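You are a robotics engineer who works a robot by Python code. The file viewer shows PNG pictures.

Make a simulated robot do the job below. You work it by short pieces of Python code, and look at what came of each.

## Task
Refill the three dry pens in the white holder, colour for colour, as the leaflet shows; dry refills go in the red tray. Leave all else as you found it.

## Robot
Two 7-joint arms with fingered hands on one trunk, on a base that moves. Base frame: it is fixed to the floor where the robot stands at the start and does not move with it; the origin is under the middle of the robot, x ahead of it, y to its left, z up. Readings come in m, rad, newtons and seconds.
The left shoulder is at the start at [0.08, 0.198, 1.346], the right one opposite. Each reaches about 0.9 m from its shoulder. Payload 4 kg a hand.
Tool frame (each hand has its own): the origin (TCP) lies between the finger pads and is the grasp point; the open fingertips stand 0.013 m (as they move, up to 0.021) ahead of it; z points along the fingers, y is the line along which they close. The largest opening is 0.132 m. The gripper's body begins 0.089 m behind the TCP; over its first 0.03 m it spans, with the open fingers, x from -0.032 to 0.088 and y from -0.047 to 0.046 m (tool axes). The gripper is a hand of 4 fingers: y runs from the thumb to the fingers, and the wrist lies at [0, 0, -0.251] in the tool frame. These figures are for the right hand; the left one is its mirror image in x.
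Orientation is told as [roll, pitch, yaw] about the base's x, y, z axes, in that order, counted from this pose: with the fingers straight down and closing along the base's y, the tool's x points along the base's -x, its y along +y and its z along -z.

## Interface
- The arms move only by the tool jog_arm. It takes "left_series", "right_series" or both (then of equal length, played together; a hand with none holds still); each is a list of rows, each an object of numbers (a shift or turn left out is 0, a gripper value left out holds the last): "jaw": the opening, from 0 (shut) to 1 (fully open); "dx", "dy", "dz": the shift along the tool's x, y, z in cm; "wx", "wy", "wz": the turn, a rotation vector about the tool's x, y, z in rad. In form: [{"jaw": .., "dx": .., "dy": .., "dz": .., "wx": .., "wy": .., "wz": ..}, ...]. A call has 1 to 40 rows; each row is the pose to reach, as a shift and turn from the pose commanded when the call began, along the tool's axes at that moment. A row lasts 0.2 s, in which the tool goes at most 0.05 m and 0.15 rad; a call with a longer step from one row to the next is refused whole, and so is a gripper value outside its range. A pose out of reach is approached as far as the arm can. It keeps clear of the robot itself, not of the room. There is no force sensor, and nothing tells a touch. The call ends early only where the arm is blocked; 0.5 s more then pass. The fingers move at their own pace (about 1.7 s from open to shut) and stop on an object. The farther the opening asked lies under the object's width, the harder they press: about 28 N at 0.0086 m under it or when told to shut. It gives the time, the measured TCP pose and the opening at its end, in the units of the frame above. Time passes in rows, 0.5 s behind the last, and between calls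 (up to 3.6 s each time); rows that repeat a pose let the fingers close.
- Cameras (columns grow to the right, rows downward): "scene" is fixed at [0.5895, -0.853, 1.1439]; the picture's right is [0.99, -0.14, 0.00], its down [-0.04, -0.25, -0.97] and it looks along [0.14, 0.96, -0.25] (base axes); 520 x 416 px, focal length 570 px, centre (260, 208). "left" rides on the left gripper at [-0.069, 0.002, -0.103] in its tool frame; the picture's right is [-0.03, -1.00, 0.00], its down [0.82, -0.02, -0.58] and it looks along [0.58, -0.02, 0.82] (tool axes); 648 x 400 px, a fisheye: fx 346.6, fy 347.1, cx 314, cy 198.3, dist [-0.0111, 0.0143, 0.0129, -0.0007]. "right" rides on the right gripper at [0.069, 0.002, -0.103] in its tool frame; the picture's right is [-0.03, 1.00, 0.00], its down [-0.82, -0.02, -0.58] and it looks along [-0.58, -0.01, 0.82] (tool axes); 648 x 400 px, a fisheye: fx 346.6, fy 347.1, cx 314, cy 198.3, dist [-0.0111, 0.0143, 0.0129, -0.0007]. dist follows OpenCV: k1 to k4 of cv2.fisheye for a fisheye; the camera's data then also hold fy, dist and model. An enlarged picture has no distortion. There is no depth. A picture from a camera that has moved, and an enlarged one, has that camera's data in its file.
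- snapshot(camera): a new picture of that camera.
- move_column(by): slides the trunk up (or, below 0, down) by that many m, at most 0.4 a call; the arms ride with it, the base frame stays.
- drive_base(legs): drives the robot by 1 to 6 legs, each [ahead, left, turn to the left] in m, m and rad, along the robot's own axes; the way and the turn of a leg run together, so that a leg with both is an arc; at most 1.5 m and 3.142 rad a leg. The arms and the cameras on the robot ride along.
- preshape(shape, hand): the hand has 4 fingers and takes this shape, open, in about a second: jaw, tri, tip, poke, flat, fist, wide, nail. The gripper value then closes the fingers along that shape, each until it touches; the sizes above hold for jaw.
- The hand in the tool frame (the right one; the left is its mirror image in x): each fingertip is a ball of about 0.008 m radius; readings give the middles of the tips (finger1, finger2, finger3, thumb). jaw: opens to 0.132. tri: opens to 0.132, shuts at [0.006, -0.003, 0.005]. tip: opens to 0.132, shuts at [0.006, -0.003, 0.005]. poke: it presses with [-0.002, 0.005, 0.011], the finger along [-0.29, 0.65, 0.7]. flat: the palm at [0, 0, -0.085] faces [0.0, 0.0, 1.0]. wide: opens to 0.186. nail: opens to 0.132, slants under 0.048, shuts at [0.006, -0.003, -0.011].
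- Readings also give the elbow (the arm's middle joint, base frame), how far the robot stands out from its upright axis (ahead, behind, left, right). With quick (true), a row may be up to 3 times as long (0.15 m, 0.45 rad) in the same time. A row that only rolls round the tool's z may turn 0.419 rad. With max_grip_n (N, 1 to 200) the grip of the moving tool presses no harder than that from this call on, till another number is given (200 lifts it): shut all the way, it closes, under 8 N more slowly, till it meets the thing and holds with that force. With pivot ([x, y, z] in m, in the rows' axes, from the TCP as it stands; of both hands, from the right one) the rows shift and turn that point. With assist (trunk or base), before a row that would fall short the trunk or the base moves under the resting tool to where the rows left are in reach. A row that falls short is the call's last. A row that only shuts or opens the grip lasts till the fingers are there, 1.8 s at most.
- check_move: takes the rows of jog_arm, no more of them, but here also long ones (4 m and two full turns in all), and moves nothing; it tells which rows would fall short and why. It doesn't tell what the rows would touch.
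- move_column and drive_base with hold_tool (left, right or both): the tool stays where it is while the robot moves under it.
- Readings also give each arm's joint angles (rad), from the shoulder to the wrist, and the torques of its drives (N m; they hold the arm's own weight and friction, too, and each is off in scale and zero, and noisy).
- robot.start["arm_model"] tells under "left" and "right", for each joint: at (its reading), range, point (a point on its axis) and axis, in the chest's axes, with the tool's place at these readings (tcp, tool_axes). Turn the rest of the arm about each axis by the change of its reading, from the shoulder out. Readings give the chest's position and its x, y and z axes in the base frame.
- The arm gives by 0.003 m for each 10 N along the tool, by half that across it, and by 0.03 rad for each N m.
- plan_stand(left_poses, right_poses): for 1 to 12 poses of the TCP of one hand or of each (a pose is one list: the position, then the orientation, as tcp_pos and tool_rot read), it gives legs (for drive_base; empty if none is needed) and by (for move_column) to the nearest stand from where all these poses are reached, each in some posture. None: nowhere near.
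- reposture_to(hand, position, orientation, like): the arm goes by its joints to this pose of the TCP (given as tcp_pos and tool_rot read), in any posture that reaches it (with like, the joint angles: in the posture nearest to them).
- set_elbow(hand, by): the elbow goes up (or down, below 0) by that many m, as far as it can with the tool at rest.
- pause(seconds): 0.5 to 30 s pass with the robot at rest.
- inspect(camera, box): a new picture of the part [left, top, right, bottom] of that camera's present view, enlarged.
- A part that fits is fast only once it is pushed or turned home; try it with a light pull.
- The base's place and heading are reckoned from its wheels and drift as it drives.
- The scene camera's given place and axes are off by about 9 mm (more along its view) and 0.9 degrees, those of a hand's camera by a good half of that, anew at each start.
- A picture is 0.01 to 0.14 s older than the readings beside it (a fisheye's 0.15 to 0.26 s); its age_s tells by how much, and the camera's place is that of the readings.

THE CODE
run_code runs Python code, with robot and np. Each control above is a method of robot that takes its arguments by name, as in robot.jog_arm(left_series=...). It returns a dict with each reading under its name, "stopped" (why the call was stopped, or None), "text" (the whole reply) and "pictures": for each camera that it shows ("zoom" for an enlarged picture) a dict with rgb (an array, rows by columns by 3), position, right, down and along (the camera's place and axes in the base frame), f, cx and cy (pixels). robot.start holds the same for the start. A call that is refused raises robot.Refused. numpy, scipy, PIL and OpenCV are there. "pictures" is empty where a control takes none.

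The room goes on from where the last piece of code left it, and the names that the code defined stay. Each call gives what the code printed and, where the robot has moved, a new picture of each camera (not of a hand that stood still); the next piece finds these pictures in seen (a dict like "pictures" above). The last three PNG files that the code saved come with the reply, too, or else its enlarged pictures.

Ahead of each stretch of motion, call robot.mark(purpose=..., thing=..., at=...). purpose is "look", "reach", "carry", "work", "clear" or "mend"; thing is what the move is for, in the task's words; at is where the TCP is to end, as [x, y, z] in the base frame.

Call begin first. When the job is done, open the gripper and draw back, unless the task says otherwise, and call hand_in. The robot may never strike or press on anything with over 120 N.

Request:
begin()

```text
The code runs in /workdir/runs/start0.
time: 0.0
left_tcp_pos: [0.4503, 0.0855, 0.9224]
left_tool_rot: [-0.001, -0.001, -0.001]
left_finger_gap: 0.132
left_shape: jaw
left_fingertips: [[-0.0175, 0.0748, 0.0055], [0.0181, 0.0739, 0.0045], [0.0185, -0.0743, 0.0053], [-0.018, -0.0732, 0.0053]]
left_joint angles: [-0.293, -0.283, 1.018, 1.251, 2.056, 2.627, -2.363]
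left_joint torques: [0.34, 8.37, 9.0, 5.54, 0.03, -0.13, 0.03]
left_elbow: [0.1685, 0.1726, 1.0838]
right_tcp_pos: [0.3429, -0.1837, 1.0006]
right_tool_rot: [0.001, 0.002, 0.0]
right_finger_gap: 0.132
right_shape: jaw
right_fingertips: [[0.0187, 0.0741, 0.0055], [-0.0187, 0.074, 0.005], [-0.0181, -0.0739, 0.0051], [0.0179, -0.0737, 0.0054]]
right_joint angles: [-0.052, -1.054, 1.627, 1.487, 1.847, 2.861, 0.328]
right_joint torques: [0.99, 1.87, 9.9, 4.95, 0.05, 0.05, 0.18]
right_elbow: [0.0537, -0.2001, 1.1405]
trunk travel left (down, up): [-0.755, 0.085]
robot x, y, heading: [-0.0003, 0.0013, -0.004]
stands out: [0.546, 0.275, 0.282, 0.275]
chest position: [0.0016, -0.0018, 1.3454]
chest axes: [[1.0, 0.0, -0.0012], [0.0, 1.0, 0.0002], [0.0012, -0.0002, 1.0]]
at 0 s; pictures: scene, right, left
```

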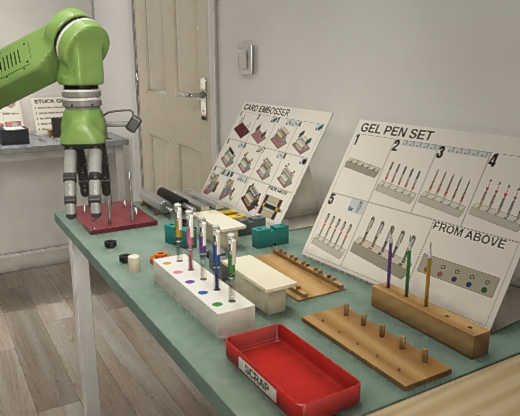

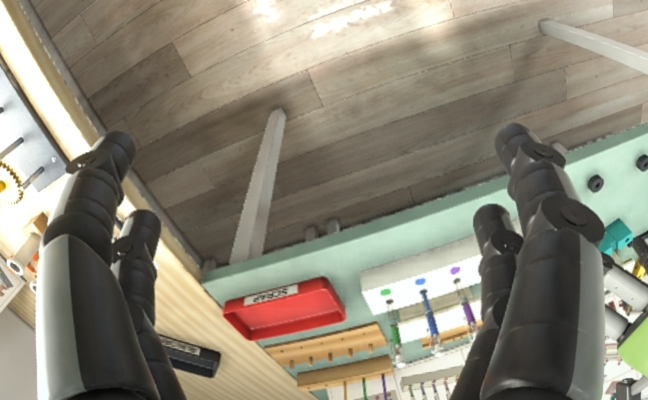

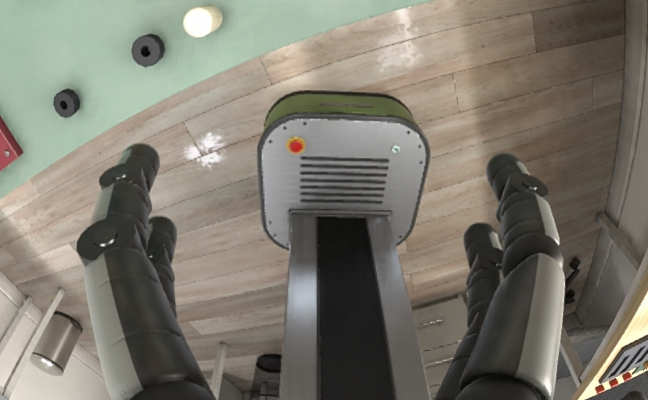

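```python
from PIL import Image
import os
print(robot.start.keys())
print(robot.start['text'])
print(robot.start['arm_model'])
def save(p,name):
    Image.fromarray(p['rgb']).save(name)
def zoom(cam,box,name):
    r=robot.inspect(camera=cam,box=box)
    p=r['pictures']['zoom']
    save(p,name)
    return p
z1=zoom('scene',[300,110,520,330],'z1.png')
z2=zoom('scene',[140,190,300,350],'z2.png')
z3=zoom('scene',[290,230,510,410],'z3.png')
print({k:(v if k!='rgb' else v.shape) for k,v in z1.items()})
```

```text
dict_keys(['stopped', 'text', 'time', 'left_tcp_pos', 'left_tool_rot', 'left_finger_gap', 'left_shape', 'left_fingertips', 'left_joint angles', 'left_joint torques', 'left_elbow', 'right_tcp_pos', 'right_tool_rot', 'right_finger_gap', 'right_shape', 'right_fingertips', 'right_joint angles', 'right_joint torques', 'right_elbow', 'trunk travel left (down, up)', 'robot x, y, heading', 'stands out', 'chest position', 'chest axes', 'pictures', 'arm_model'])
time: 0.0
left_tcp_pos: [0.4503, 0.0855, 0.9224]
left_tool_rot: [-0.001, -0.001, -0.001]
left_finger_gap: 0.132
left_shape: jaw
left_fingertips: [[-0.0175, 0.0748, 0.0055], [0.0181, 0.0739, 0.0045], [0.0185, -0.0743, 0.0053], [-0.018, -0.0732, 0.0053]]
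left_joint angles: [-0.293, -0.283, 1.018, 1.251, 2.056, 2.627, -2.363]
left_joint torques: [0.34, 8.37, 9.0, 5.54, 0.03, -0.13, 0.03]
left_elbow: [0.1685, 0.1726, 1.0838]
right_tcp_pos: [0.3429, -0.1837, 1.0006]
right_tool_rot: [0.001, 0.002, 0.0]
right_finger_gap: 0.132
right_shape: jaw
right_fingertips: [[0.0187, 0.0741, 0.0055], [-0.0187, 0.074, 0.005], [-0.0181, -0.0739, 0.0051], [0.0179, -0.0737, 0.0054]]
right_joint angles: [-0.052, -1.054, 1.627, 1.487, 1.847, 2.861, 0.328]
right_joint torques: [0.99, 1.87, 9.9, 4.95, 0.05, 0.05, 0.18]
right_elbow: [0.0537, -0.2001, 1.1405]
trunk travel left (down, up): [-0.755, 0.085]
robot x, y, heading: [-0.0003, 0.0013, -0.004]
stands out: [0.546, 0.275, 0.282, 0.275]
chest position: [0.0016, -0.0018, 1.3454]
chest axes: [[1.0, 0.0, -0.0012], [0.0, 1.0, 0.0002], [0.0012, -0.0002, 1.0]]
{'left': {'at': [-0.29374, -0.28327, 1.01823, 1.2507, 2.056, 2.62637, -2.3623], 'range': [[-1.8675, 1.8675], [-1.15192, 2.16421], [-0.45379, 1.65806], [0.03491, 2.56563], [-2.86234, 2.86234], [-2.86234, 2.86234], [-3.00197, 3.00197]], 'point': [[0.0782, 0.1979, 0.1002], [0.0783, 0.1979, 0.0002], [0.0336, 0.2114, -0.1611], [0.1671, 0.171, -0.2614], [0.2665, 0.141, -0.2549], [0.4482, 0.086, -0.171], [0.4483, 0.0859, -0.241]], 'axis': [[-0.0012, 0.0002, 1.0], [-0.2896, -0.9571, -0.0001], [-0.2896, -0.9571, -0.0001], [-0.2896, -0.9571, -0.0001], [-0.8754, 0.2649, -0.4042], [-0.6173, 0.6087, 0.4984], [-0.0019, 0.0009, 1.0]], 'slides': [False, False, False, False, False, False, False], 'tcp': [0.4487, 0.0858, -0.4223], 'tool_axes': [[-1.0, -0.0004, -0.0019], [-0.0004, 1.0, -0.0009], [0.0019, -0.0009, -1.0]]}, 'right': {'at': [-0.05271, -1.05453, 1.62717, 1.48789, 1.84691, 2.86007, 0.32882], 'range': [[-1.8675, 1.8675], [-1.15192, 2.16421], [-0.45379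, 1.65806], [0.03491, 2.56563], [-2.86234, 2.86234], [-2.86234, 2.86234], [-3.00197, 3.00197]], 'point': [[0.0782, -0.1972, 0.1003], [0.0783, -0.1972, 0.0003], [-0.0674, -0.2049, -0.0828], [0.0539, -0.1986, -0.2043], [0.1568, -0.1931, -0.19], [0.3395, -0.1835, -0.0922], [0.3397, -0.1835, -0.1622]], 'axis': [[0.0012, -0.0002, -1.0], [0.0526, -0.9986, 0.0003], [0.0526, -0.9986, 0.0003], [0.0526, -0.9986, 0.0003], [0.8806, 0.0465, 0.4716], [0.8204, 0.2795, -0.4989], [0.0016, -0.0002, -1.0]], 'slides': [False, False, False, False, False, False, False], 'tcp': [0.3399, -0.1835, -0.3435], 'tool_axes': [[-1.0, 0.0, -0.0016], [0.0, 1.0, -0.0002], [0.0016, -0.0002, -1.0]]}}
{'position': array([ 0.5895, -0.853 ,  1.1439]), 'right': array([ 0.9897, -0.1435,  0.    ]), 'down': array([-0.0365, -0.2518, -0.9671]), 'along': array([ 0.1387,  0.9571, -0.2544]), 'f': 1076.9, 'cx': 28.4, 'cy': 185.3, 'age_s': 0.058, 'rgb': (416, 520, 3)}
at 0 s; pictures: z1.png, z2.png, z3.png
```

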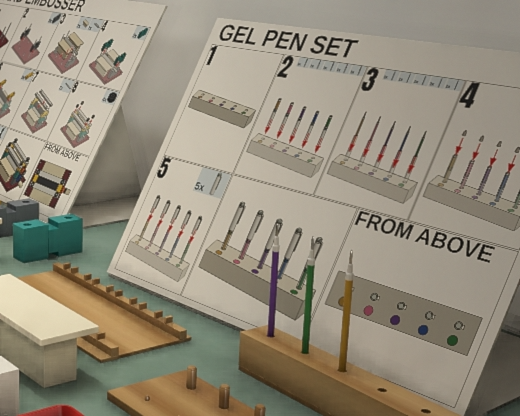

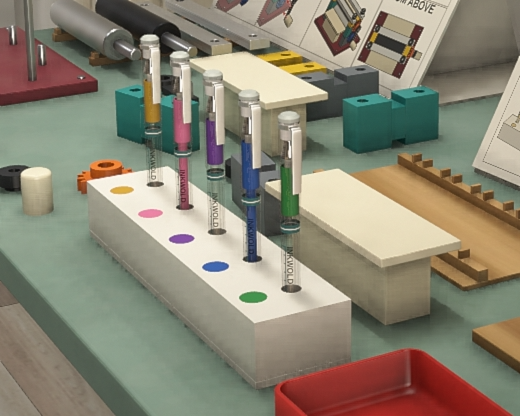

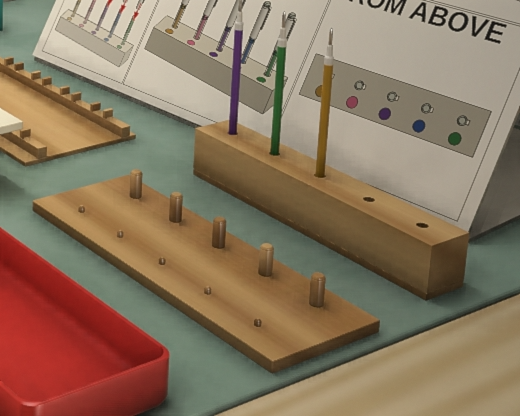

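```python
z1=zoom('scene',[335,125,435,205],'z1.png')
z2=zoom('scene',[420,135,520,225],'z2.png')
z3=zoom('scene',[300,190,430,294],'z3.png')
```

```text
at 0 s; pictures: z1.png, z2.png, z3.png
```

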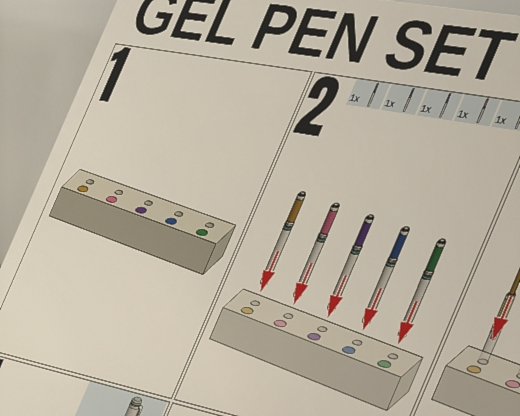

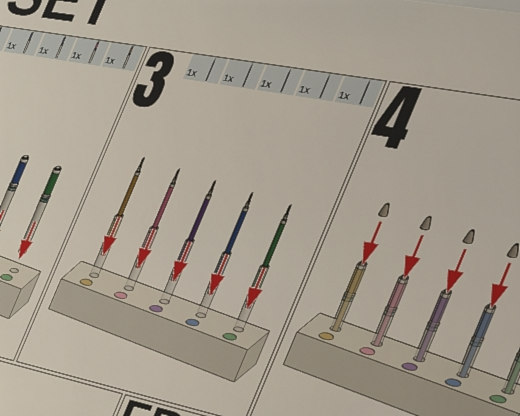

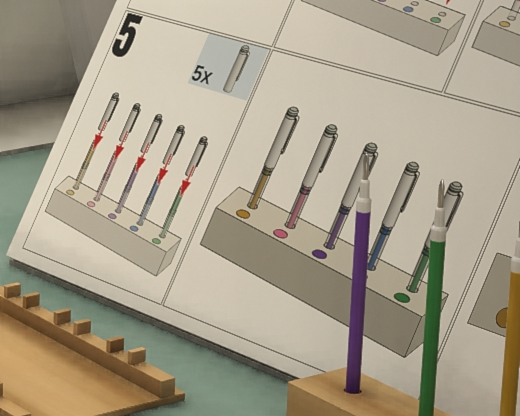

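```python
z1=zoom('scene',[160,195,250,280],'z1.png')
z2=zoom('scene',[185,225,275,312],'z2.png')
z3=zoom('scene',[370,232,465,315],'z3.png')
```

```text
at 0 s; pictures: z1.png, z2.png, z3.png
```

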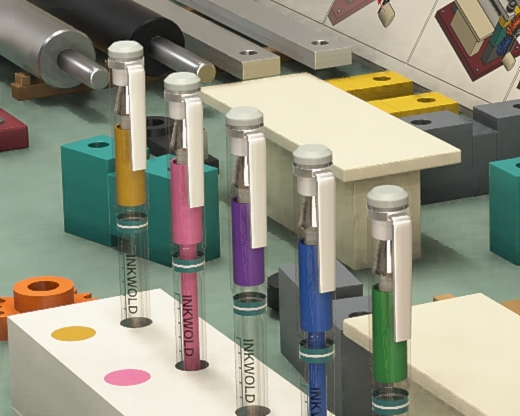

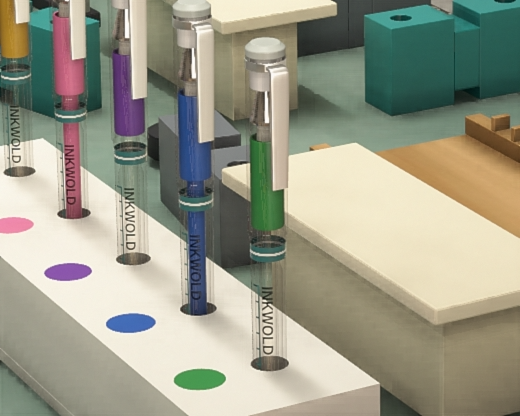

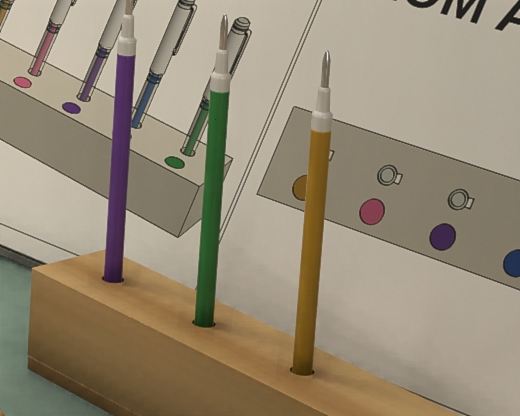

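```python
import cv2
S0=robot.start['pictures']
for k,p in S0.items(): print(k,{a:(b if a!='rgb' else b.shape) for a,b in p.items()})
r1=zoom('right',[350,230,510,400],'z1.png')
r2=zoom('right',[210,260,410,400],'z2.png')
s3=zoom('scene',[295,295,460,400],'z3.png')
print({k:(v if k!='rgb' else v.shape) for k,v in r1.items()})
print({k:(v if k!='rgb' else v.shape) for k,v in r2.items()})
print({k:(v if k!='rgb' else v.shape) for k,v in s3.items()})
```

```text
scene {'position': array([ 0.5895, -0.853 ,  1.1439]), 'right': array([ 0.9897, -0.1435,  0.    ]), 'down': array([-0.0365, -0.2518, -0.9671]), 'along': array([ 0.1387,  0.9571, -0.2544]), 'f': 569.5, 'cx': 260.0, 'cy': 208.0, 'age_s': 0.058, 'rgb': (416, 520, 3)}
right {'position': array([ 0.2726, -0.1809,  1.1036]), 'right': array([0.0255, 0.9997, 0.001 ]), 'down': array([ 0.8162, -0.0214,  0.5773]), 'along': array([ 0.5771, -0.0139, -0.8165]), 'f': 346.6, 'cx': 314.0, 'cy': 198.3, 'fy': 347.1, 'dist': array([-0.0111,  0.0143,  0.0129, -0.0007]), 'model': 'fisheye', 'age_s': 0.226, 'rgb': (400, 648, 3)}
left {'position': array([0.5203, 0.0864, 1.0247]), 'right': array([ 2.630e-02, -9.997e-01,  7.000e-04]), 'down': array([-0.8149, -0.021 ,  0.5791]), 'along': array([-0.5788, -0.0158, -0.8153]), 'f': 346.6, 'cx': 314.0, 'cy': 198.3, 'fy': 347.1, 'dist': array([-0.0111,  0.0143,  0.0129, -0.0007]), 'model': 'fisheye', 'age_s': 0.222, 'rgb': (400, 648, 3)}
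{'position': array([ 0.2726, -0.1809,  1.1036]), 'right': array([0.0255, 0.9997, 0.001 ]), 'down': array([ 0.8162, -0.0214,  0.5773]), 'along': array([ 0.5771, -0.0139, -0.8165]), 'f': 983.3, 'cx': -86.9, 'cy': -90.7, 'age_s': 0.226, 'rgb': (648, 648, 3)}
{'position': array([ 0.2726, -0.1809,  1.1036]), 'right': array([0.0255, 0.9997, 0.001 ]), 'down': array([ 0.8162, -0.0214,  0.5773]), 'along': array([ 0.5771, -0.0139, -0.8165]), 'f': 959.2, 'cx': 337.5, 'cy': -89.5, 'age_s': 0.226, 'rgb': (648, 648, 3)}
{'position': array([ 0.5895, -0.853 ,  1.1439]), 'right': array([ 0.9897, -0.1435,  0.    ]), 'down': array([-0.0365, -0.2518, -0.9671]), 'along': array([ 0.1387,  0.9571, -0.2544]), 'f': 1794.8, 'cx': -110.3, 'cy': -231.6, 'age_s': 0.058, 'rgb': (416, 520, 3)}
at 0 s; pictures: z1.png, z2.png, z3.png
```

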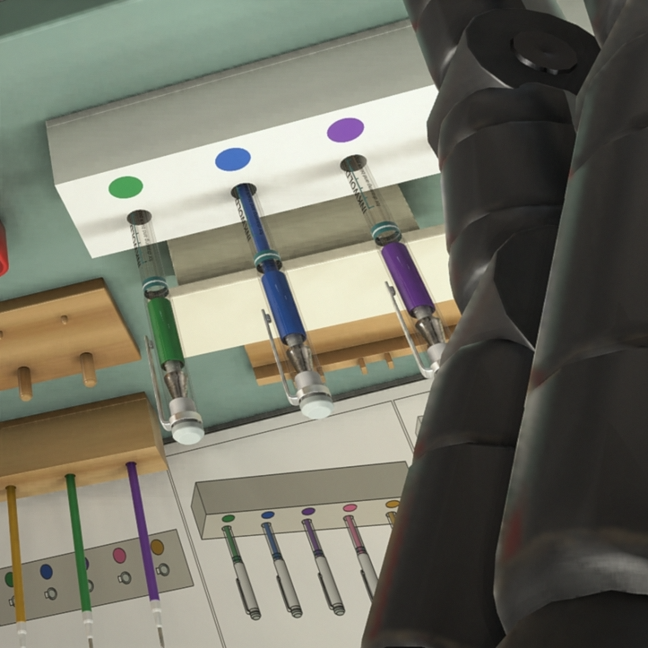

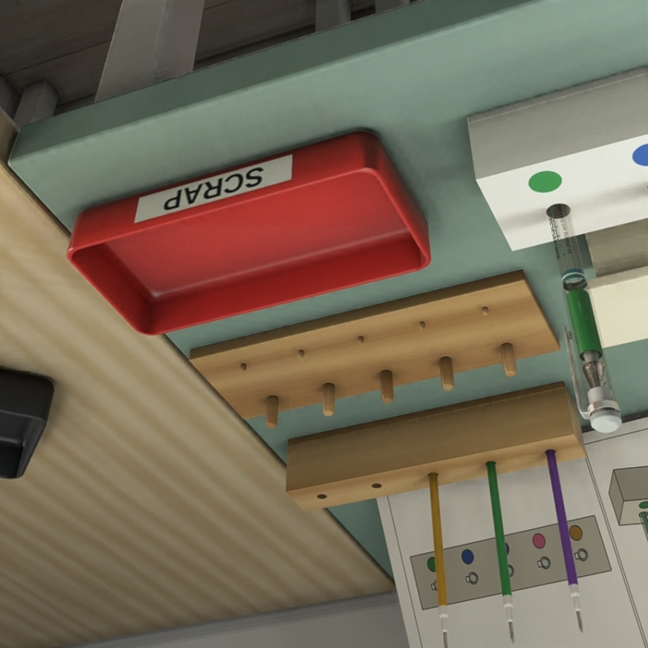

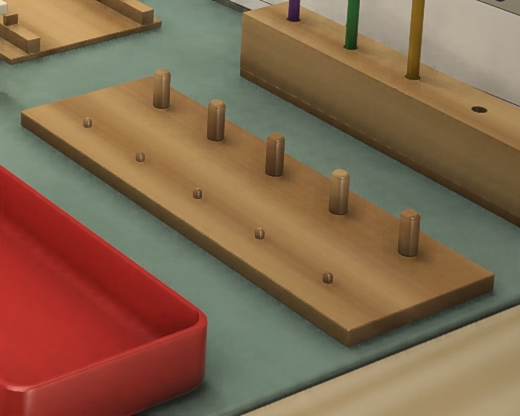

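```python
def ray(p,u,v):
    if p.get('model')=='fisheye':
        K=np.array([[p['f'],0,p['cx']],[0,p['fy'],p['cy']],[0,0,1]])
        xy=cv2.fisheye.undistortPoints(np.array([[[u,v]]],float),K,np.array(p['dist']))[0,0]
    else:
        xy=[(u-p['cx'])/p['f'],(v-p['cy'])/p['f']]
    d=p['right']*xy[0]+p['down']*xy[1]+p['along']
    return np.array(p['position']),d/np.linalg.norm(d)
def proj(p,X):
    d=np.array(X)-p['position']
    c=np.array([d@p['right'],d@p['down'],d@p['along']])
    if p.get('model')=='fisheye':
        K=np.array([[p['f'],0,p['cx']],[0,p['fy'],p['cy']],[0,0,1]])
        return cv2.fisheye.projectPoints(c.reshape(1,1,3),np.zeros(3),np.zeros(3),K,np.array(p['dist']))[0][0,0]
    return np.array([p['cx']+p['f']*c[0]/c[2],p['cy']+p['f']*c[1]/c[2]])
def tri(*rays):
    A=np.zeros((3,3));b=np.zeros(3)
    for o,d in rays:
        M=np.eye(3)-np.outer(d,d);A+=M;b+=M@o
    X=np.linalg.solve(A,b)
    return X,[round(float(np.linalg.norm(np.cross(X-o,d))),4) for o,d in rays]
def onz(p,u,v,z):
    o,d=ray(p,u,v);return o+d*(z-o[2])/d[2]
np.set_printoptions(precision=4,suppress=True)
sA=robot.inspect(camera='scene',box=[140,190,300,350])['pictures']['zoom']
sB=robot.inspect(camera='scene',box=[290,230,510,410])['pictures']['zoom']
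pairs={'gdot':(sA,253,297,r1,125.5,187),'bdot':(sA,215.5,266.5,r1,233,159),'pdot':(sA,181.5,239,r1,345.5,130),
'ghole':(sA,290.5,288.5,r1,139,217),'bhole':(sA,252,259,r1,244,190),'phole':(sA,217,232,r1,353,162),
'gtop':(sA,289.5,115,r1,188,434),'btop':(sA,249.5,93,r1,316.5,407),
'holder corner top':(sA,254.5,323,r1,56,184),'holder corner top2':(sA,350,298,r1,92,257),'holder corner bot':(sA,256,389,r1,46,121),
'rp':(sB,233,133,r2,550,452),'rg':(sB,274.5,153,r2,490,463.5),'ry':(sB,320.5,176,r2,433,475),'r4':(sB,369,199,r2,376.5,486),'r5':(sB,422,225,r2,322,496.5),
'rptip':(sB,240,0,r2,581,632),'peg1':(s3,161.5,72,r2,510,373),'peg5':(s3,409,213,r2,272,425),'pin1':(s3,87.5,119,r2,486,314),'pin5':(s3,327.5,274,r2,244,368),
'board c':(s3,348,332,r2,190,358),'board c2':(s3,21,112,r2,524,278)}
for k,(a,u,v,b,u2,v2) in pairs.items():
    print(k,*tri(ray(a,u,v),ray(b,u2,v2)))
```

```text
gdot [ 0.6394 -0.0932  0.8043] [0.0038, 0.0038]
bdot [ 0.621  -0.0469  0.8043] [0.0041, 0.0041]
pdot [ 0.6027 -0.0009  0.8043] [0.0044, 0.0044]
ghole [ 0.661  -0.0847  0.8044] [0.0039, 0.0039]
bhole [ 0.6428 -0.0383  0.8041] [0.0041, 0.0041]
phole [0.6245 0.0076 0.8041] [0.0042, 0.0042]
gtop [ 0.6611 -0.0846  0.9062] [0.0035, 0.0035]
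btop [ 0.6425 -0.0388  0.9061] [0.0036, 0.0036]
holder corner top [ 0.6379 -0.1251  0.8034] [0.0036, 0.0036]
holder corner top2 [ 0.6917 -0.1043  0.8049] [0.0033, 0.0033]
holder corner bot [ 0.638  -0.1254  0.7647] [0.0035, 0.0035]
rp [ 0.9074 -0.0626  0.8015] [0.0036, 0.0036]
rg [ 0.9215 -0.0997  0.8017] [0.0033, 0.0033]
ry [ 0.9369 -0.1359  0.8011] [0.0035, 0.0035]
r4 [ 0.9509 -0.1728  0.8016] [0.0032, 0.0032]
r5 [ 0.9653 -0.2095  0.8016] [0.0031, 0.0031]
rptip [ 0.9062 -0.0632  0.8966] [0.0047, 0.0047]
peg1 [ 0.8313 -0.0925  0.7914] [0.0036, 0.0036]
peg5 [ 0.8899 -0.2389  0.7915] [0.0031, 0.0031]
pin1 [ 0.7921 -0.1076  0.7771] [0.0037, 0.0037]
pin5 [ 0.8504 -0.2547  0.7762] [0.0027, 0.0027]
board c [ 0.8454 -0.2886  0.7721] [0.0026, 0.0026]
board c2 [ 0.765  -0.0867  0.7722] [0.0034, 0.0034]
at 0 s; pictures: 014_zoom.png, 015_zoom.png
```

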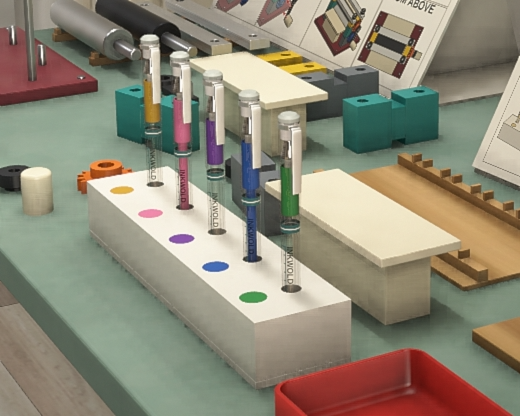

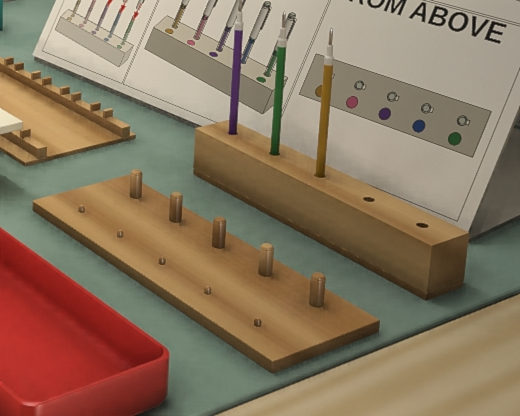

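```python
def zoomup(cam,box,name,k=2,rot=False):
    p=robot.inspect(camera=cam,box=box)['pictures']['zoom']
    im=Image.fromarray(p['rgb'])
    im=im.resize((im.width*k,im.height*k),Image.LANCZOS)
    im.save(name)
    return p
g1=zoomup('scene',[195,232,270,292],'z1.png')
g2=zoomup('right',[378,300,444,366],'z2.png',k=1)
g3=zoomup('scene',[340,205,420,269],'z3.png')
for g in (g1,g2,g3): print(g['f'],g['cx'],g['cy'])
```

```text
3948.5 450.7 -166.4
2417.3 -429.5 -716.2
3701.8 -520.0 19.5
at 0 s; pictures: z1.png, z2.png, z3.png
```

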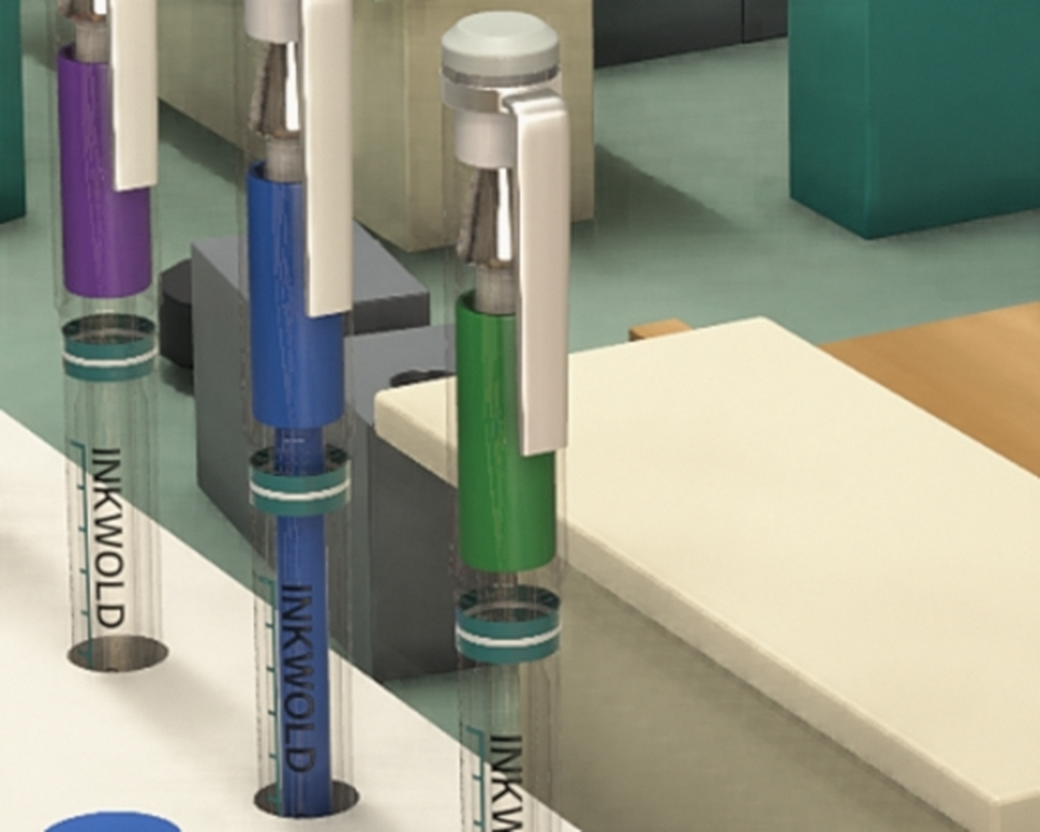

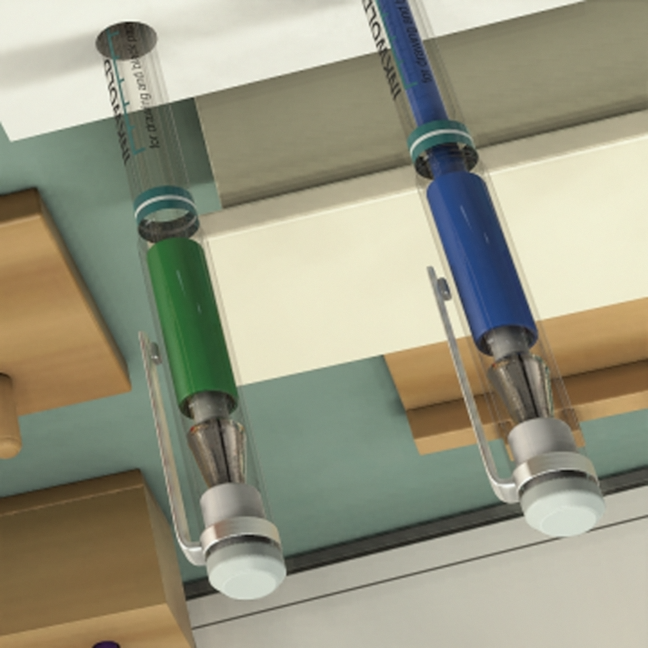

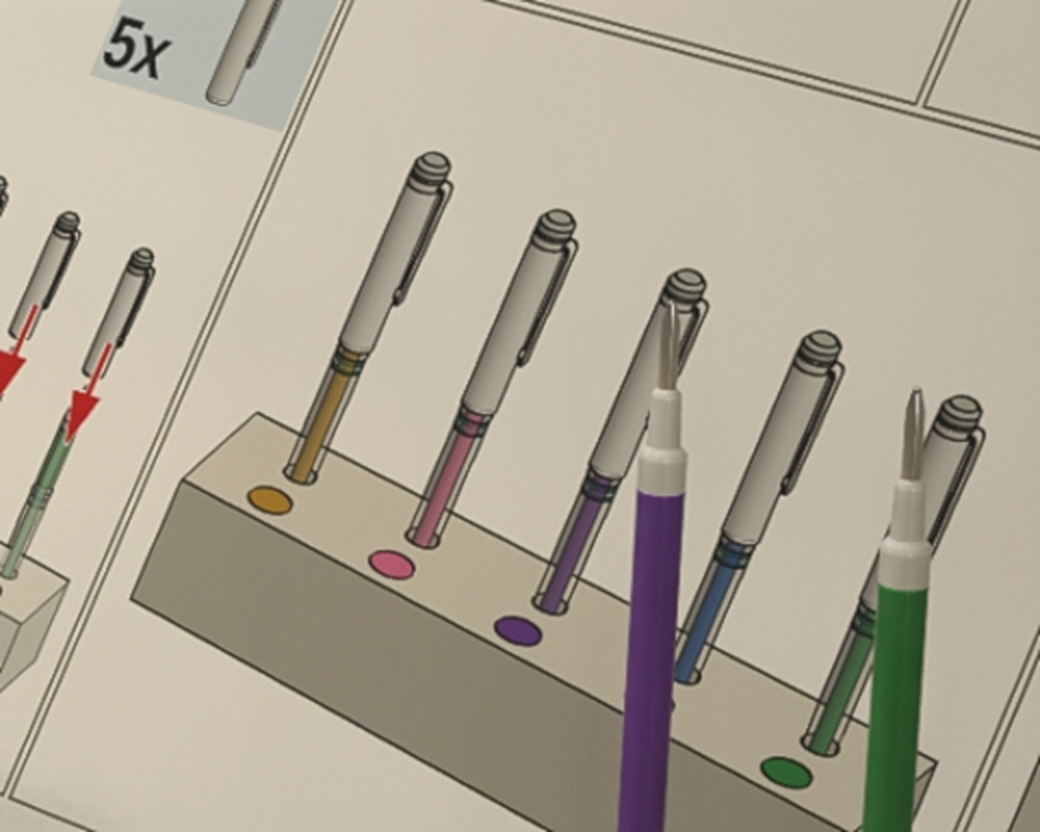

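```python
th=np.arctan2(0.0183,0.0462); U=np.array([np.cos(th),np.sin(th),0]); V=np.array([-np.sin(th),np.cos(th),0]); Z=np.array([0,0,1.])
def uv(X): return np.array([X@U,X@V,X[2]])
def xyz(u,v,z): return U*u+V*v+Z*z
R0=S0['right'];L0=S0['left'];C0=S0['scene']
print(th)
for n,(u,v,z) in {'leg1':(277,112,0),'leg2':(545,25,0),'edge':(205,282,.765),'edge2':(640,140,.765),'side1':(200,290,.765),'side2':(80,125,.765),'side3':(10,10,.765),'sideleg':(208,265,0.7),'x':(312,232,0),'x2':(333,225,0)}.items():
    print(n,uv(onz(R0,u,v,z)))
for n,(u,v,z) in {'edge':(55,215,.765),'edge2':(226,414,.765),'leaf bl':(303,257,.765),'leaf br':(489,336,.765),'side':(320,415,.765),'side2':(519,355,.765),'tray':(226,340,.79),'tray2':(281,323,.79),'tray3':(361,382,.79),'tray4':(292,408,.79)}.items():
    print(n,uv(onz(C0,u,v,z)))
for n,(u,v,z) in {'t1':(68,250,.79),'t2':(372,165,.79),'t3':(430,265,.79),'t4':(146,336,.79)}.items():
    print(n,uv(onz(r2,u,v,z)))
# leaflet top-left corner, assuming same v as the bottom-left corner
bl=onz(C0,303,257,.765);o,d=ray(C0,360,120);t=((bl-o)@V)/(d@V);print('leaf top',uv(o+t*d))
for k,(a,u,v,b,u2,v2) in pairs.items():
    print(k,uv(tri(ray(a,u,v),ray(b,u2,v2))[0]))
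Image.fromarray(C0['rgb']).resize((1300,1040),Image.LANCZOS).save('z1.png')
Image.fromarray(R0['rgb']).resize((1296,800),Image.LANCZOS).save('z2.png')
```

```text
0.37714316109356505
leg1 [ 0.5268 -0.5485  0.    ]
leg2 [0.5399 0.4615 0.    ]
edge [ 0.4865 -0.5786  0.765 ]
edge2 [0.4997 0.1239 0.765 ]
side1 [ 0.5002 -0.5988  0.765 ]
side2 [ 0.1937 -0.5826  0.765 ]
side3 [ 0.0212 -0.5828  0.765 ]
sideleg [ 0.5077 -0.6053  0.7   ]
x [ 1.0611 -0.6489  0.    ]
x2 [ 1.0603 -0.5539  0.    ]
edge [0.4725 0.4345 0.765 ]
edge2 [ 0.4746 -0.5156  0.765 ]
leaf bl [ 0.8355 -0.1323  0.765 ]
leaf br [ 0.8778 -0.5371  0.765 ]
side [ 0.5633 -0.5686  0.765 ]
side2 [ 0.8678 -0.5927  0.765 ]
tray [ 0.53   -0.4057  0.79  ]
tray2 [ 0.6179 -0.3996  0.79  ]
tray3 [ 0.6179 -0.5705  0.79  ]
tray4 [ 0.5233 -0.5733  0.79  ]
t1 [ 0.5387 -0.5745  0.79  ]
t2 [ 0.5389 -0.3997  0.79  ]
t3 [ 0.6272 -0.4013  0.79  ]
t4 [ 0.6267 -0.577   0.79  ]
leaf top [ 0.9641 -0.1323  1.0266]
gdot [ 0.5602 -0.3221  0.8043]
bdot [ 0.5601 -0.2723  0.8043]
pdot [ 0.56   -0.2228  0.8043]
ghole [ 0.5834 -0.3222  0.8044]
bhole [ 0.5835 -0.2723  0.8041]
phole [ 0.5834 -0.2229  0.8041]
gtop [ 0.5835 -0.3221  0.9062]
btop [ 0.5831 -0.2727  0.9061]
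holder corner top [ 0.547  -0.3512  0.8034]
holder corner top2 [ 0.6047 -0.3517  0.8049]
holder corner bot [ 0.547  -0.3516  0.7647]
rp [ 0.8205 -0.3923  0.8015]
rg [ 0.82   -0.432   0.8017]
ry [ 0.821  -0.4714  0.8011]
r4 [ 0.8204 -0.5109  0.8016]
r5 [ 0.8203 -0.5503  0.8016]
rptip [ 0.8192 -0.3925  0.8966]
peg1 [ 0.7388 -0.3921  0.7914]
peg5 [ 0.7394 -0.5498  0.7915]
pin1 [ 0.6968 -0.3917  0.7771]
pin5 [ 0.6969 -0.55    0.7762]
board c [ 0.6797 -0.5796  0.7721]
board c2 [ 0.6793 -0.3624  0.7722]
at 0 s; pictures: z1.png, z2.png
```

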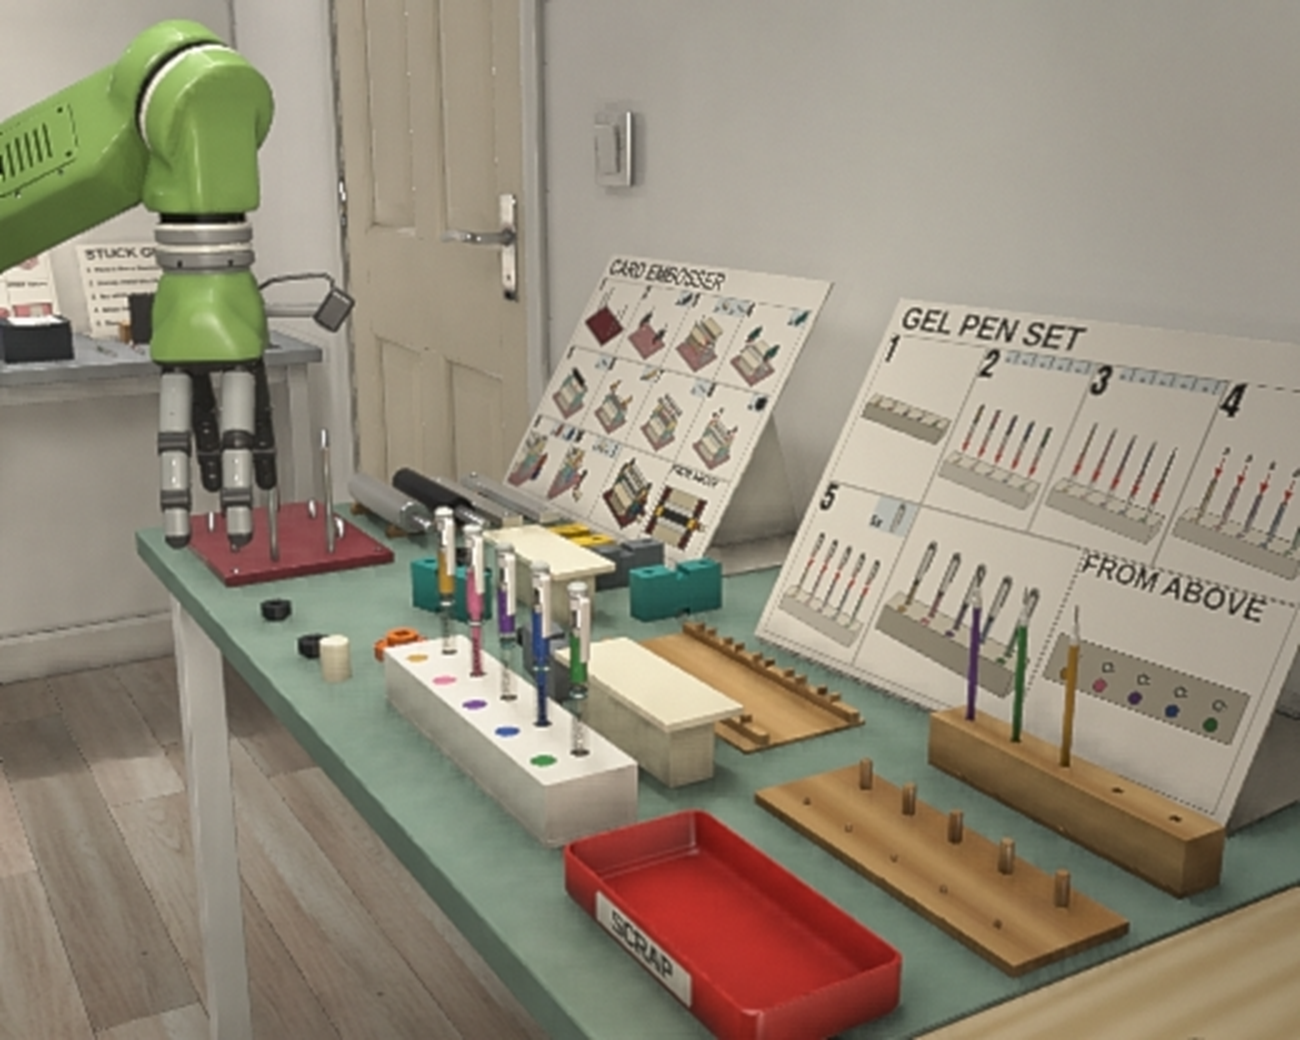

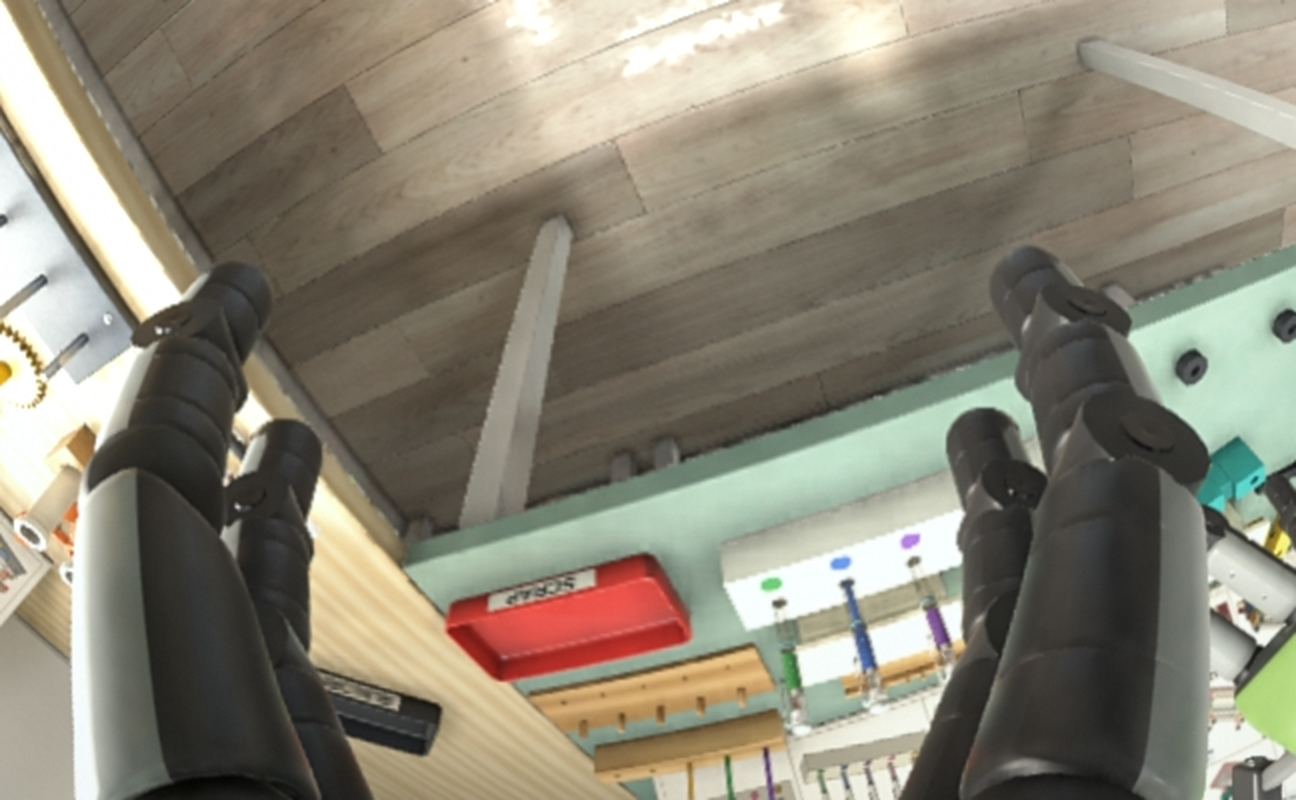

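```python
robot.mark(purpose='reach',thing='cap of the green pen',at=[0.661,-0.085,0.95])
r=robot.preshape(shape='tip',hand='right')
print(r['text'])
```

```text
time: 0.9
left_tcp_pos: [0.4503, 0.0852, 0.9224]
left_tool_rot: [-0.001, 0.001, -0.001]
left_finger_gap: 0.132
left_shape: jaw
left_fingertips: [[-0.0175, 0.0748, 0.0055], [0.0181, 0.0739, 0.0045], [0.0185, -0.0743, 0.0053], [-0.018, -0.0732, 0.0053]]
left_joint angles: [-0.295, -0.283, 1.019, 1.25, 2.056, 2.627, -2.363]
left_joint torques: [0.5, 8.2, 8.99, 5.41, 0.03, -0.12, 0.0]
left_elbow: [0.1681, 0.1747, 1.0834]
right_tcp_pos: [0.343, -0.1839, 1.0004]
right_tool_rot: [0.001, 0.003, 0.0]
right_finger_gap: 0.132
right_shape: tip
right_fingertips: [[0.0187, 0.0741, 0.0055], [-0.0187, 0.074, 0.005], [-0.0181, -0.0739, 0.0051], [0.0179, -0.0737, 0.0054]]
right_joint angles: [-0.052, -1.054, 1.628, 1.485, 1.847, 2.861, 0.328]
right_joint torques: [0.79, 1.72, 9.83, 4.93, 0.06, 0.04, 0.17]
right_elbow: [0.0537, -0.2001, 1.1405]
trunk travel left (down, up): [-0.755, 0.085]
robot x, y, heading: [-0.0003, 0.0013, -0.004]
stands out: [0.546, 0.275, 0.282, 0.275]
chest position: [0.0016, -0.0018, 1.3454]
chest axes: [[1.0, 0.0, -0.0012], [0.0, 1.0, 0.0002], [0.0012, -0.0002, 1.0]]
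at 1 s; pictures: scene
```

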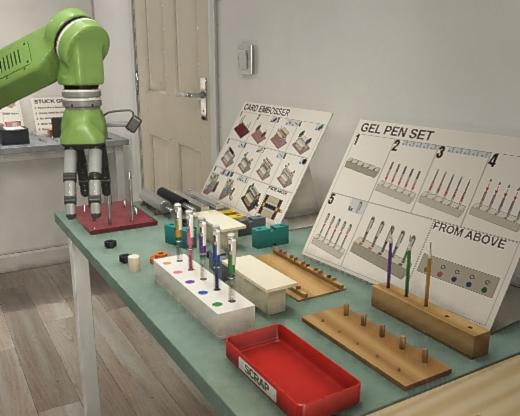

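```python
from scipy.spatial.transform import Rotation as Rot, Slerp
from scipy.optimize import least_squares
D0=np.diag([-1.,1,-1])
def RR(rpy): return Rot.from_euler('xyz',rpy).as_matrix()@D0
def RPY(R): return Rot.from_matrix(R@D0).as_euler('xyz')
def Ryaw(deg,pitch=0,roll=0): return RR([np.radians(roll),np.radians(pitch),np.radians(deg)])
AM=robot.start['arm_model']
def fk(h,q):
    m=AM[h];R=np.eye(3);t=np.zeros(3);pts=[]
    for i in range(7):
        a=np.array(m['axis'][i]);a=a/np.linalg.norm(a);p=np.array(m['point'][i])
        pts.append(R@p+t)
        Ri=Rot.from_rotvec(a*(q[i]-m['at'][i])).as_matrix()
        t=R@(p-Ri@p)+t;R=R@Ri
    return R@np.array(m['tcp'])+t,R@np.array(m['tool_axes']).T,pts
def ik(h,p,R,q0,chest,heading):
    Rc=Rot.from_euler('z',heading).as_matrix();pl=Rc.T@(p-chest);Rl=Rc.T@R
    lo,hi=np.array(AM[h]['range']).T
    def f(q):
        a,b,_=fk(h,q);return np.r_[a-pl,0.3*Rot.from_matrix(b@Rl.T).as_rotvec(),0.001*(q-q0)]
    s=least_squares(f,np.clip(q0,lo+1e-3,hi-1e-3),bounds=(lo,hi))
    return s.x,np.linalg.norm(s.fun[:6])
for ub,vb in [(0.20,-0.19),(0.18,-0.19)]:
    ch=xyz(ub,vb,1.3454);print(ub,vb)
    for n,(u,v,z) in {'g':(.583,-.322,.89),'ghi':(.583,-.322,1.03),'y':(.583,-.123,.89),'yhi':(.583,-.123,1.03),'rack':(.82,-.47,.87),'rackhi':(.82,-.47,1.02),'pin':(.697,-.39,.785),'tray':(.58,-.45,.85)}.items():
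        q,e=ik('right',xyz(u,v,z),Ryaw(60),np.array(AM['right']['at']),ch,th);print(n,q.round(2),round(e,4))
    for n,(u,v,z) in {'g':(.583,-.322,.89),'y':(.583,-.123,.89),'park':(.56,.12,.98)}.items():
        q,e=ik('left',xyz(u,v,z),Ryaw(90),np.array(AM['left']['at']),ch,th);print('L',n,q.round(2),round(e,4))
poses=[list(xyz(*a))+[0,0,1.0] for a in [(.583,-.322,.89),(.583,-.322,1.03),(.583,-.123,.89),(.583,-.123,1.03),(.82,-.47,.87),(.82,-.47,1.02),(.82,-.39,.87),(.697,-.39,.785),(.58,-.45,.85)]]
print(robot.plan_stand(right_poses=poses)['text'])
```

```text
0.2 -0.19
g [-0.21 -0.69  1.22  1.33  2.26  2.36  0.23] 0.0
ghi [-0.21 -0.84  1.66  1.29  1.85  2.86 -0.18] 0.0177
y [-0.71 -0.25  1.02  1.1   2.25  2.38  0.72] 0.0
yhi [-0.71 -0.33  1.59  0.8   1.85  2.86  0.32] 0.0
rack [0.15 0.49 0.53 0.61 2.49 1.99 0.09] 0.0
rackhi [ 0.15  0.49  0.85  0.6   2.14  2.53 -0.26] 0.0
pin [ 0.01 -0.13  0.81  0.88  2.53  1.91  0.28] 0.0
tray [ 0.21 -0.7   1.18  1.26  2.39  2.16 -0.06] 0.0
L g [-0.83  0.12  0.53  1.28  2.15  2.51 -0.54] 0.0
L y [-0.41 -0.31  0.66  1.67  1.96  2.73 -1.15] 0.0
L park [ 0.38 -0.78  1.47  1.37  1.84  2.86 -2.05] 0.0
0.18 -0.19
g [-0.2  -0.61  1.21  1.26  2.26  2.36  0.22] 0.0
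ghi [-0.2  -0.74  1.66  1.17  1.85  2.86 -0.2 ] 0.0154
y [-0.68 -0.18  0.99  1.05  2.26  2.36  0.7 ] 0.0
yhi [-0.68 -0.23  1.52  0.78  1.85  2.86  0.29] 0.0
rack [0.15 0.63 0.4  0.54 2.52 1.92 0.13] 0.0
rackhi [ 0.15  0.61  0.72  0.58  2.19  2.46 -0.2 ] 0.0
pin [ 0.01 -0.03  0.76  0.83  2.54  1.89  0.29] 0.0
tray [ 0.19 -0.62  1.16  1.2   2.38  2.17 -0.05] 0.0
L g [-0.79  0.17  0.52  1.22  2.19  2.46 -0.54] 0.0
L y [-0.38 -0.25  0.66  1.6   1.99  2.7  -1.14] 0.0
L park [ 0.36 -0.69  1.45  1.3   1.84  2.86 -2.03] 0.0
legs: None
by: None
at 1 s; pictures: scene
```

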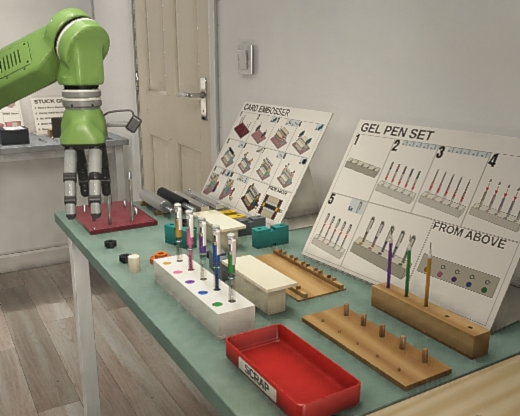

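```python
import time
CMD={};JAW={'left':1.0,'right':1.0};LAST={'r':r}
def meas(h,r=None):
    r=r or LAST['r'];return np.array(r[h+'_tcp_pos']),RR(r[h+'_tool_rot'])
def sync():
    for h in('left','right'): CMD[h]=meas(h)
CMD['left']=(np.array([0.4503,0.0853,0.9224]),RR([0,0,-0.001]));CMD['right']=(np.array([0.343,-0.1838,1.0005]),RR([0,0.001,0]))
def path(h,way,step=0.04,rstep=0.12,n=None,ease=True,blend=0.0):
    """way: list of (p,R) from the commanded pose; returns list of (p,R)"""
    P=[CMD[h][0]]+[np.array(w[0],float) for w in way];Rs=[CMD[h][1]]+[w[1] for w in way]
    seg=[max(np.linalg.norm(P[i+1]-P[i])/step,Rot.from_matrix(Rs[i].T@Rs[i+1]).magnitude()/rstep,1e-6) for i in range(len(way))]
    s=np.r_[0,np.cumsum(seg)];L=s[-1]
    if n is None: n=max(1,int(np.ceil(L*(1.25 if ease and L>2 else 1)-1e-6)))
    t=np.arange(1,n+1)/n
    if ease and n>2:
        a=0.2;t=np.where(t<a,t*t/(2*a),np.where(t>1-a,(1-a)-(1-t)**2/(2*a),t-a/2))/(1-a)
    sl=Slerp(s,Rot.from_matrix(np.array(Rs)));P=np.array(P)
    def at(x): return np.array([np.interp(x,s,P[:,k]) for k in range(3)])
    out=[]
    for x in t*L:
        x=min(x,L);b=min(blend,x,L-x)
        p=np.mean([at(x+e) for e in np.linspace(-b,b,9)],0) if b>0 else at(x)
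        out.append((p,sl(x).as_matrix()))
    return out
def rows(h,poses,jaw=None):
    p0,R0=CMD[h];out=[]
    for i,(p,R) in enumerate(poses):
        d=R0.T@(p-p0)*100;w=Rot.from_matrix(R0.T@R).as_rotvec()
        row=dict(dx=float(d[0]),dy=float(d[1]),dz=float(d[2]),wx=float(w[0]),wy=float(w[1]),wz=float(w[2]))
        j=jaw[i] if isinstance(jaw,(list,tuple,np.ndarray)) else jaw
        if j is not None: row['jaw']=float(j)
        out.append(row)
    return out
def status(r,hs):
    if r['stopped']: print('STOPPED',r['stopped'])
    for h in hs:
        p,R=meas(h,r)
        print(h,'t',r['time'],'uvz',uv(p),'err mm(uvz)',(uv(p-CMD[h][0])*1e3).round(1),'rot err',Rot.from_matrix(R@CMD[h][1].T).as_rotvec().round(3),'gap',r[h+'_finger_gap'])
        print('  tips',r[h+'_fingertips'],'\n  q',r[h+'_joint angles'],'chest',r['chest position'])
def play(left=None,right=None,ljaw=None,rjaw=None,quiet=False,**kw):
    a={};n=max(len(left or []),len(right or []));ps={}
    for h,po,j in(('left',left,ljaw),('right',right,rjaw)):
        if po is None: continue
        if isinstance(j,(list,tuple,np.ndarray)): j=list(j)+[j[-1]]*(n-len(j))
        po=list(po)+[po[-1]]*(n-len(po));ps[h]=po
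        a[h+'_series']=rows(h,po,j)
    r=robot.jog_arm(**a,**kw);LAST['r']=r
    for h in ps: CMD[h]=ps[h][-1]
    if not quiet or r['stopped']: status(r,ps.keys())
    return r
def check(h,poses):
    print(robot.check_move(**{h+'_series':rows(h,poses)})['text'])
pl=path('left',[([0.43,0.11,0.965],Ryaw(20)),([0.35,0.28,0.985],Ryaw(120))],rstep=0.14,blend=2)
print(len(pl));check('left',pl)
```

```text
19
left hand would fall short: row 14, 15, 16, 17, 18, 19 (row 14: the arm would meet the robot's body; short by 0.009 m and 0.07 rad; the last pose is in reach with the trunk moved by 0.05 m; with assist the robot looks for a place from which the rows are in reach)
left fingertips at the last pose, as now bent (base frame): [[0.276, 0.259, 0.98], [0.294, 0.227, 0.98], [0.422, 0.302, 0.98], [0.404, 0.333, 0.98]]
at 1 s; pictures: scene
```

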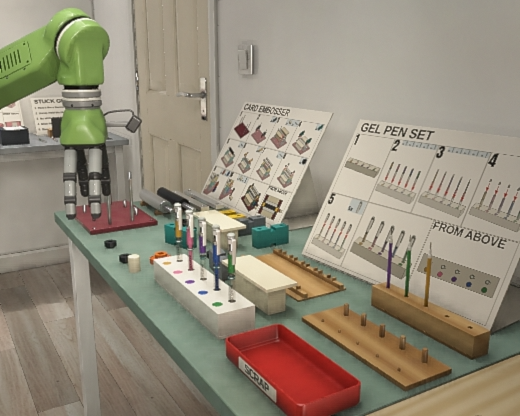

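```python
pl=path('left',[([0.445,0.11,0.96],Ryaw(20)),([0.42,0.25,0.97],Ryaw(115))],rstep=0.14,blend=2)
t=robot.check_move(left_series=rows('left',pl))['text'];print(len(pl),t)
if 'fall short' not in t:
    robot.mark(purpose='clear',thing='left hand, above pen height before driving',at=[0.42,0.25,0.97])
    r=play(left=pl,right=[CMD['right']],rjaw=0.2)
```

```text
18 every row is in reach
left fingertips at the last pose, as now bent (base frame): [[0.345, 0.235, 0.965], [0.36, 0.203, 0.965], [0.494, 0.265, 0.965], [0.479, 0.298, 0.965]]
left t 5.6 uvz [0.4819 0.0766 0.9701] err mm(uvz) [-0.7 -1.1  0.1] rot err [-0.003 -0.003  0.002] gap 0.132
  tips [[-0.0175, 0.0748, 0.0055], [0.0181, 0.0739, 0.0045], [0.0185, -0.0743, 0.0053], [-0.018, -0.0732, 0.0053]] 
  q [0.152, -0.548, 1.325, 1.292, 1.831, 2.88, -1.028] chest [0.0012, -0.0014, 1.3454]
right t 5.6 uvz [ 0.2488 -0.2958  1.0018] err mm(uvz) [-2.4  1.4  1.3] rot err [ 0.001  0.002 -0.   ] gap 0.0245
  tips [[0.0179, 0.0211, 0.0062], [-0.0182, 0.0213, 0.006], [-0.0181, -0.0212, 0.0059], [0.0179, -0.0217, 0.0046]] 
  q [-0.054, -1.058, 1.63, 1.489, 1.845, 2.862, 0.328] chest [0.0012, -0.0014, 1.3454]
at 6 s; pictures: scene, right, left
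```

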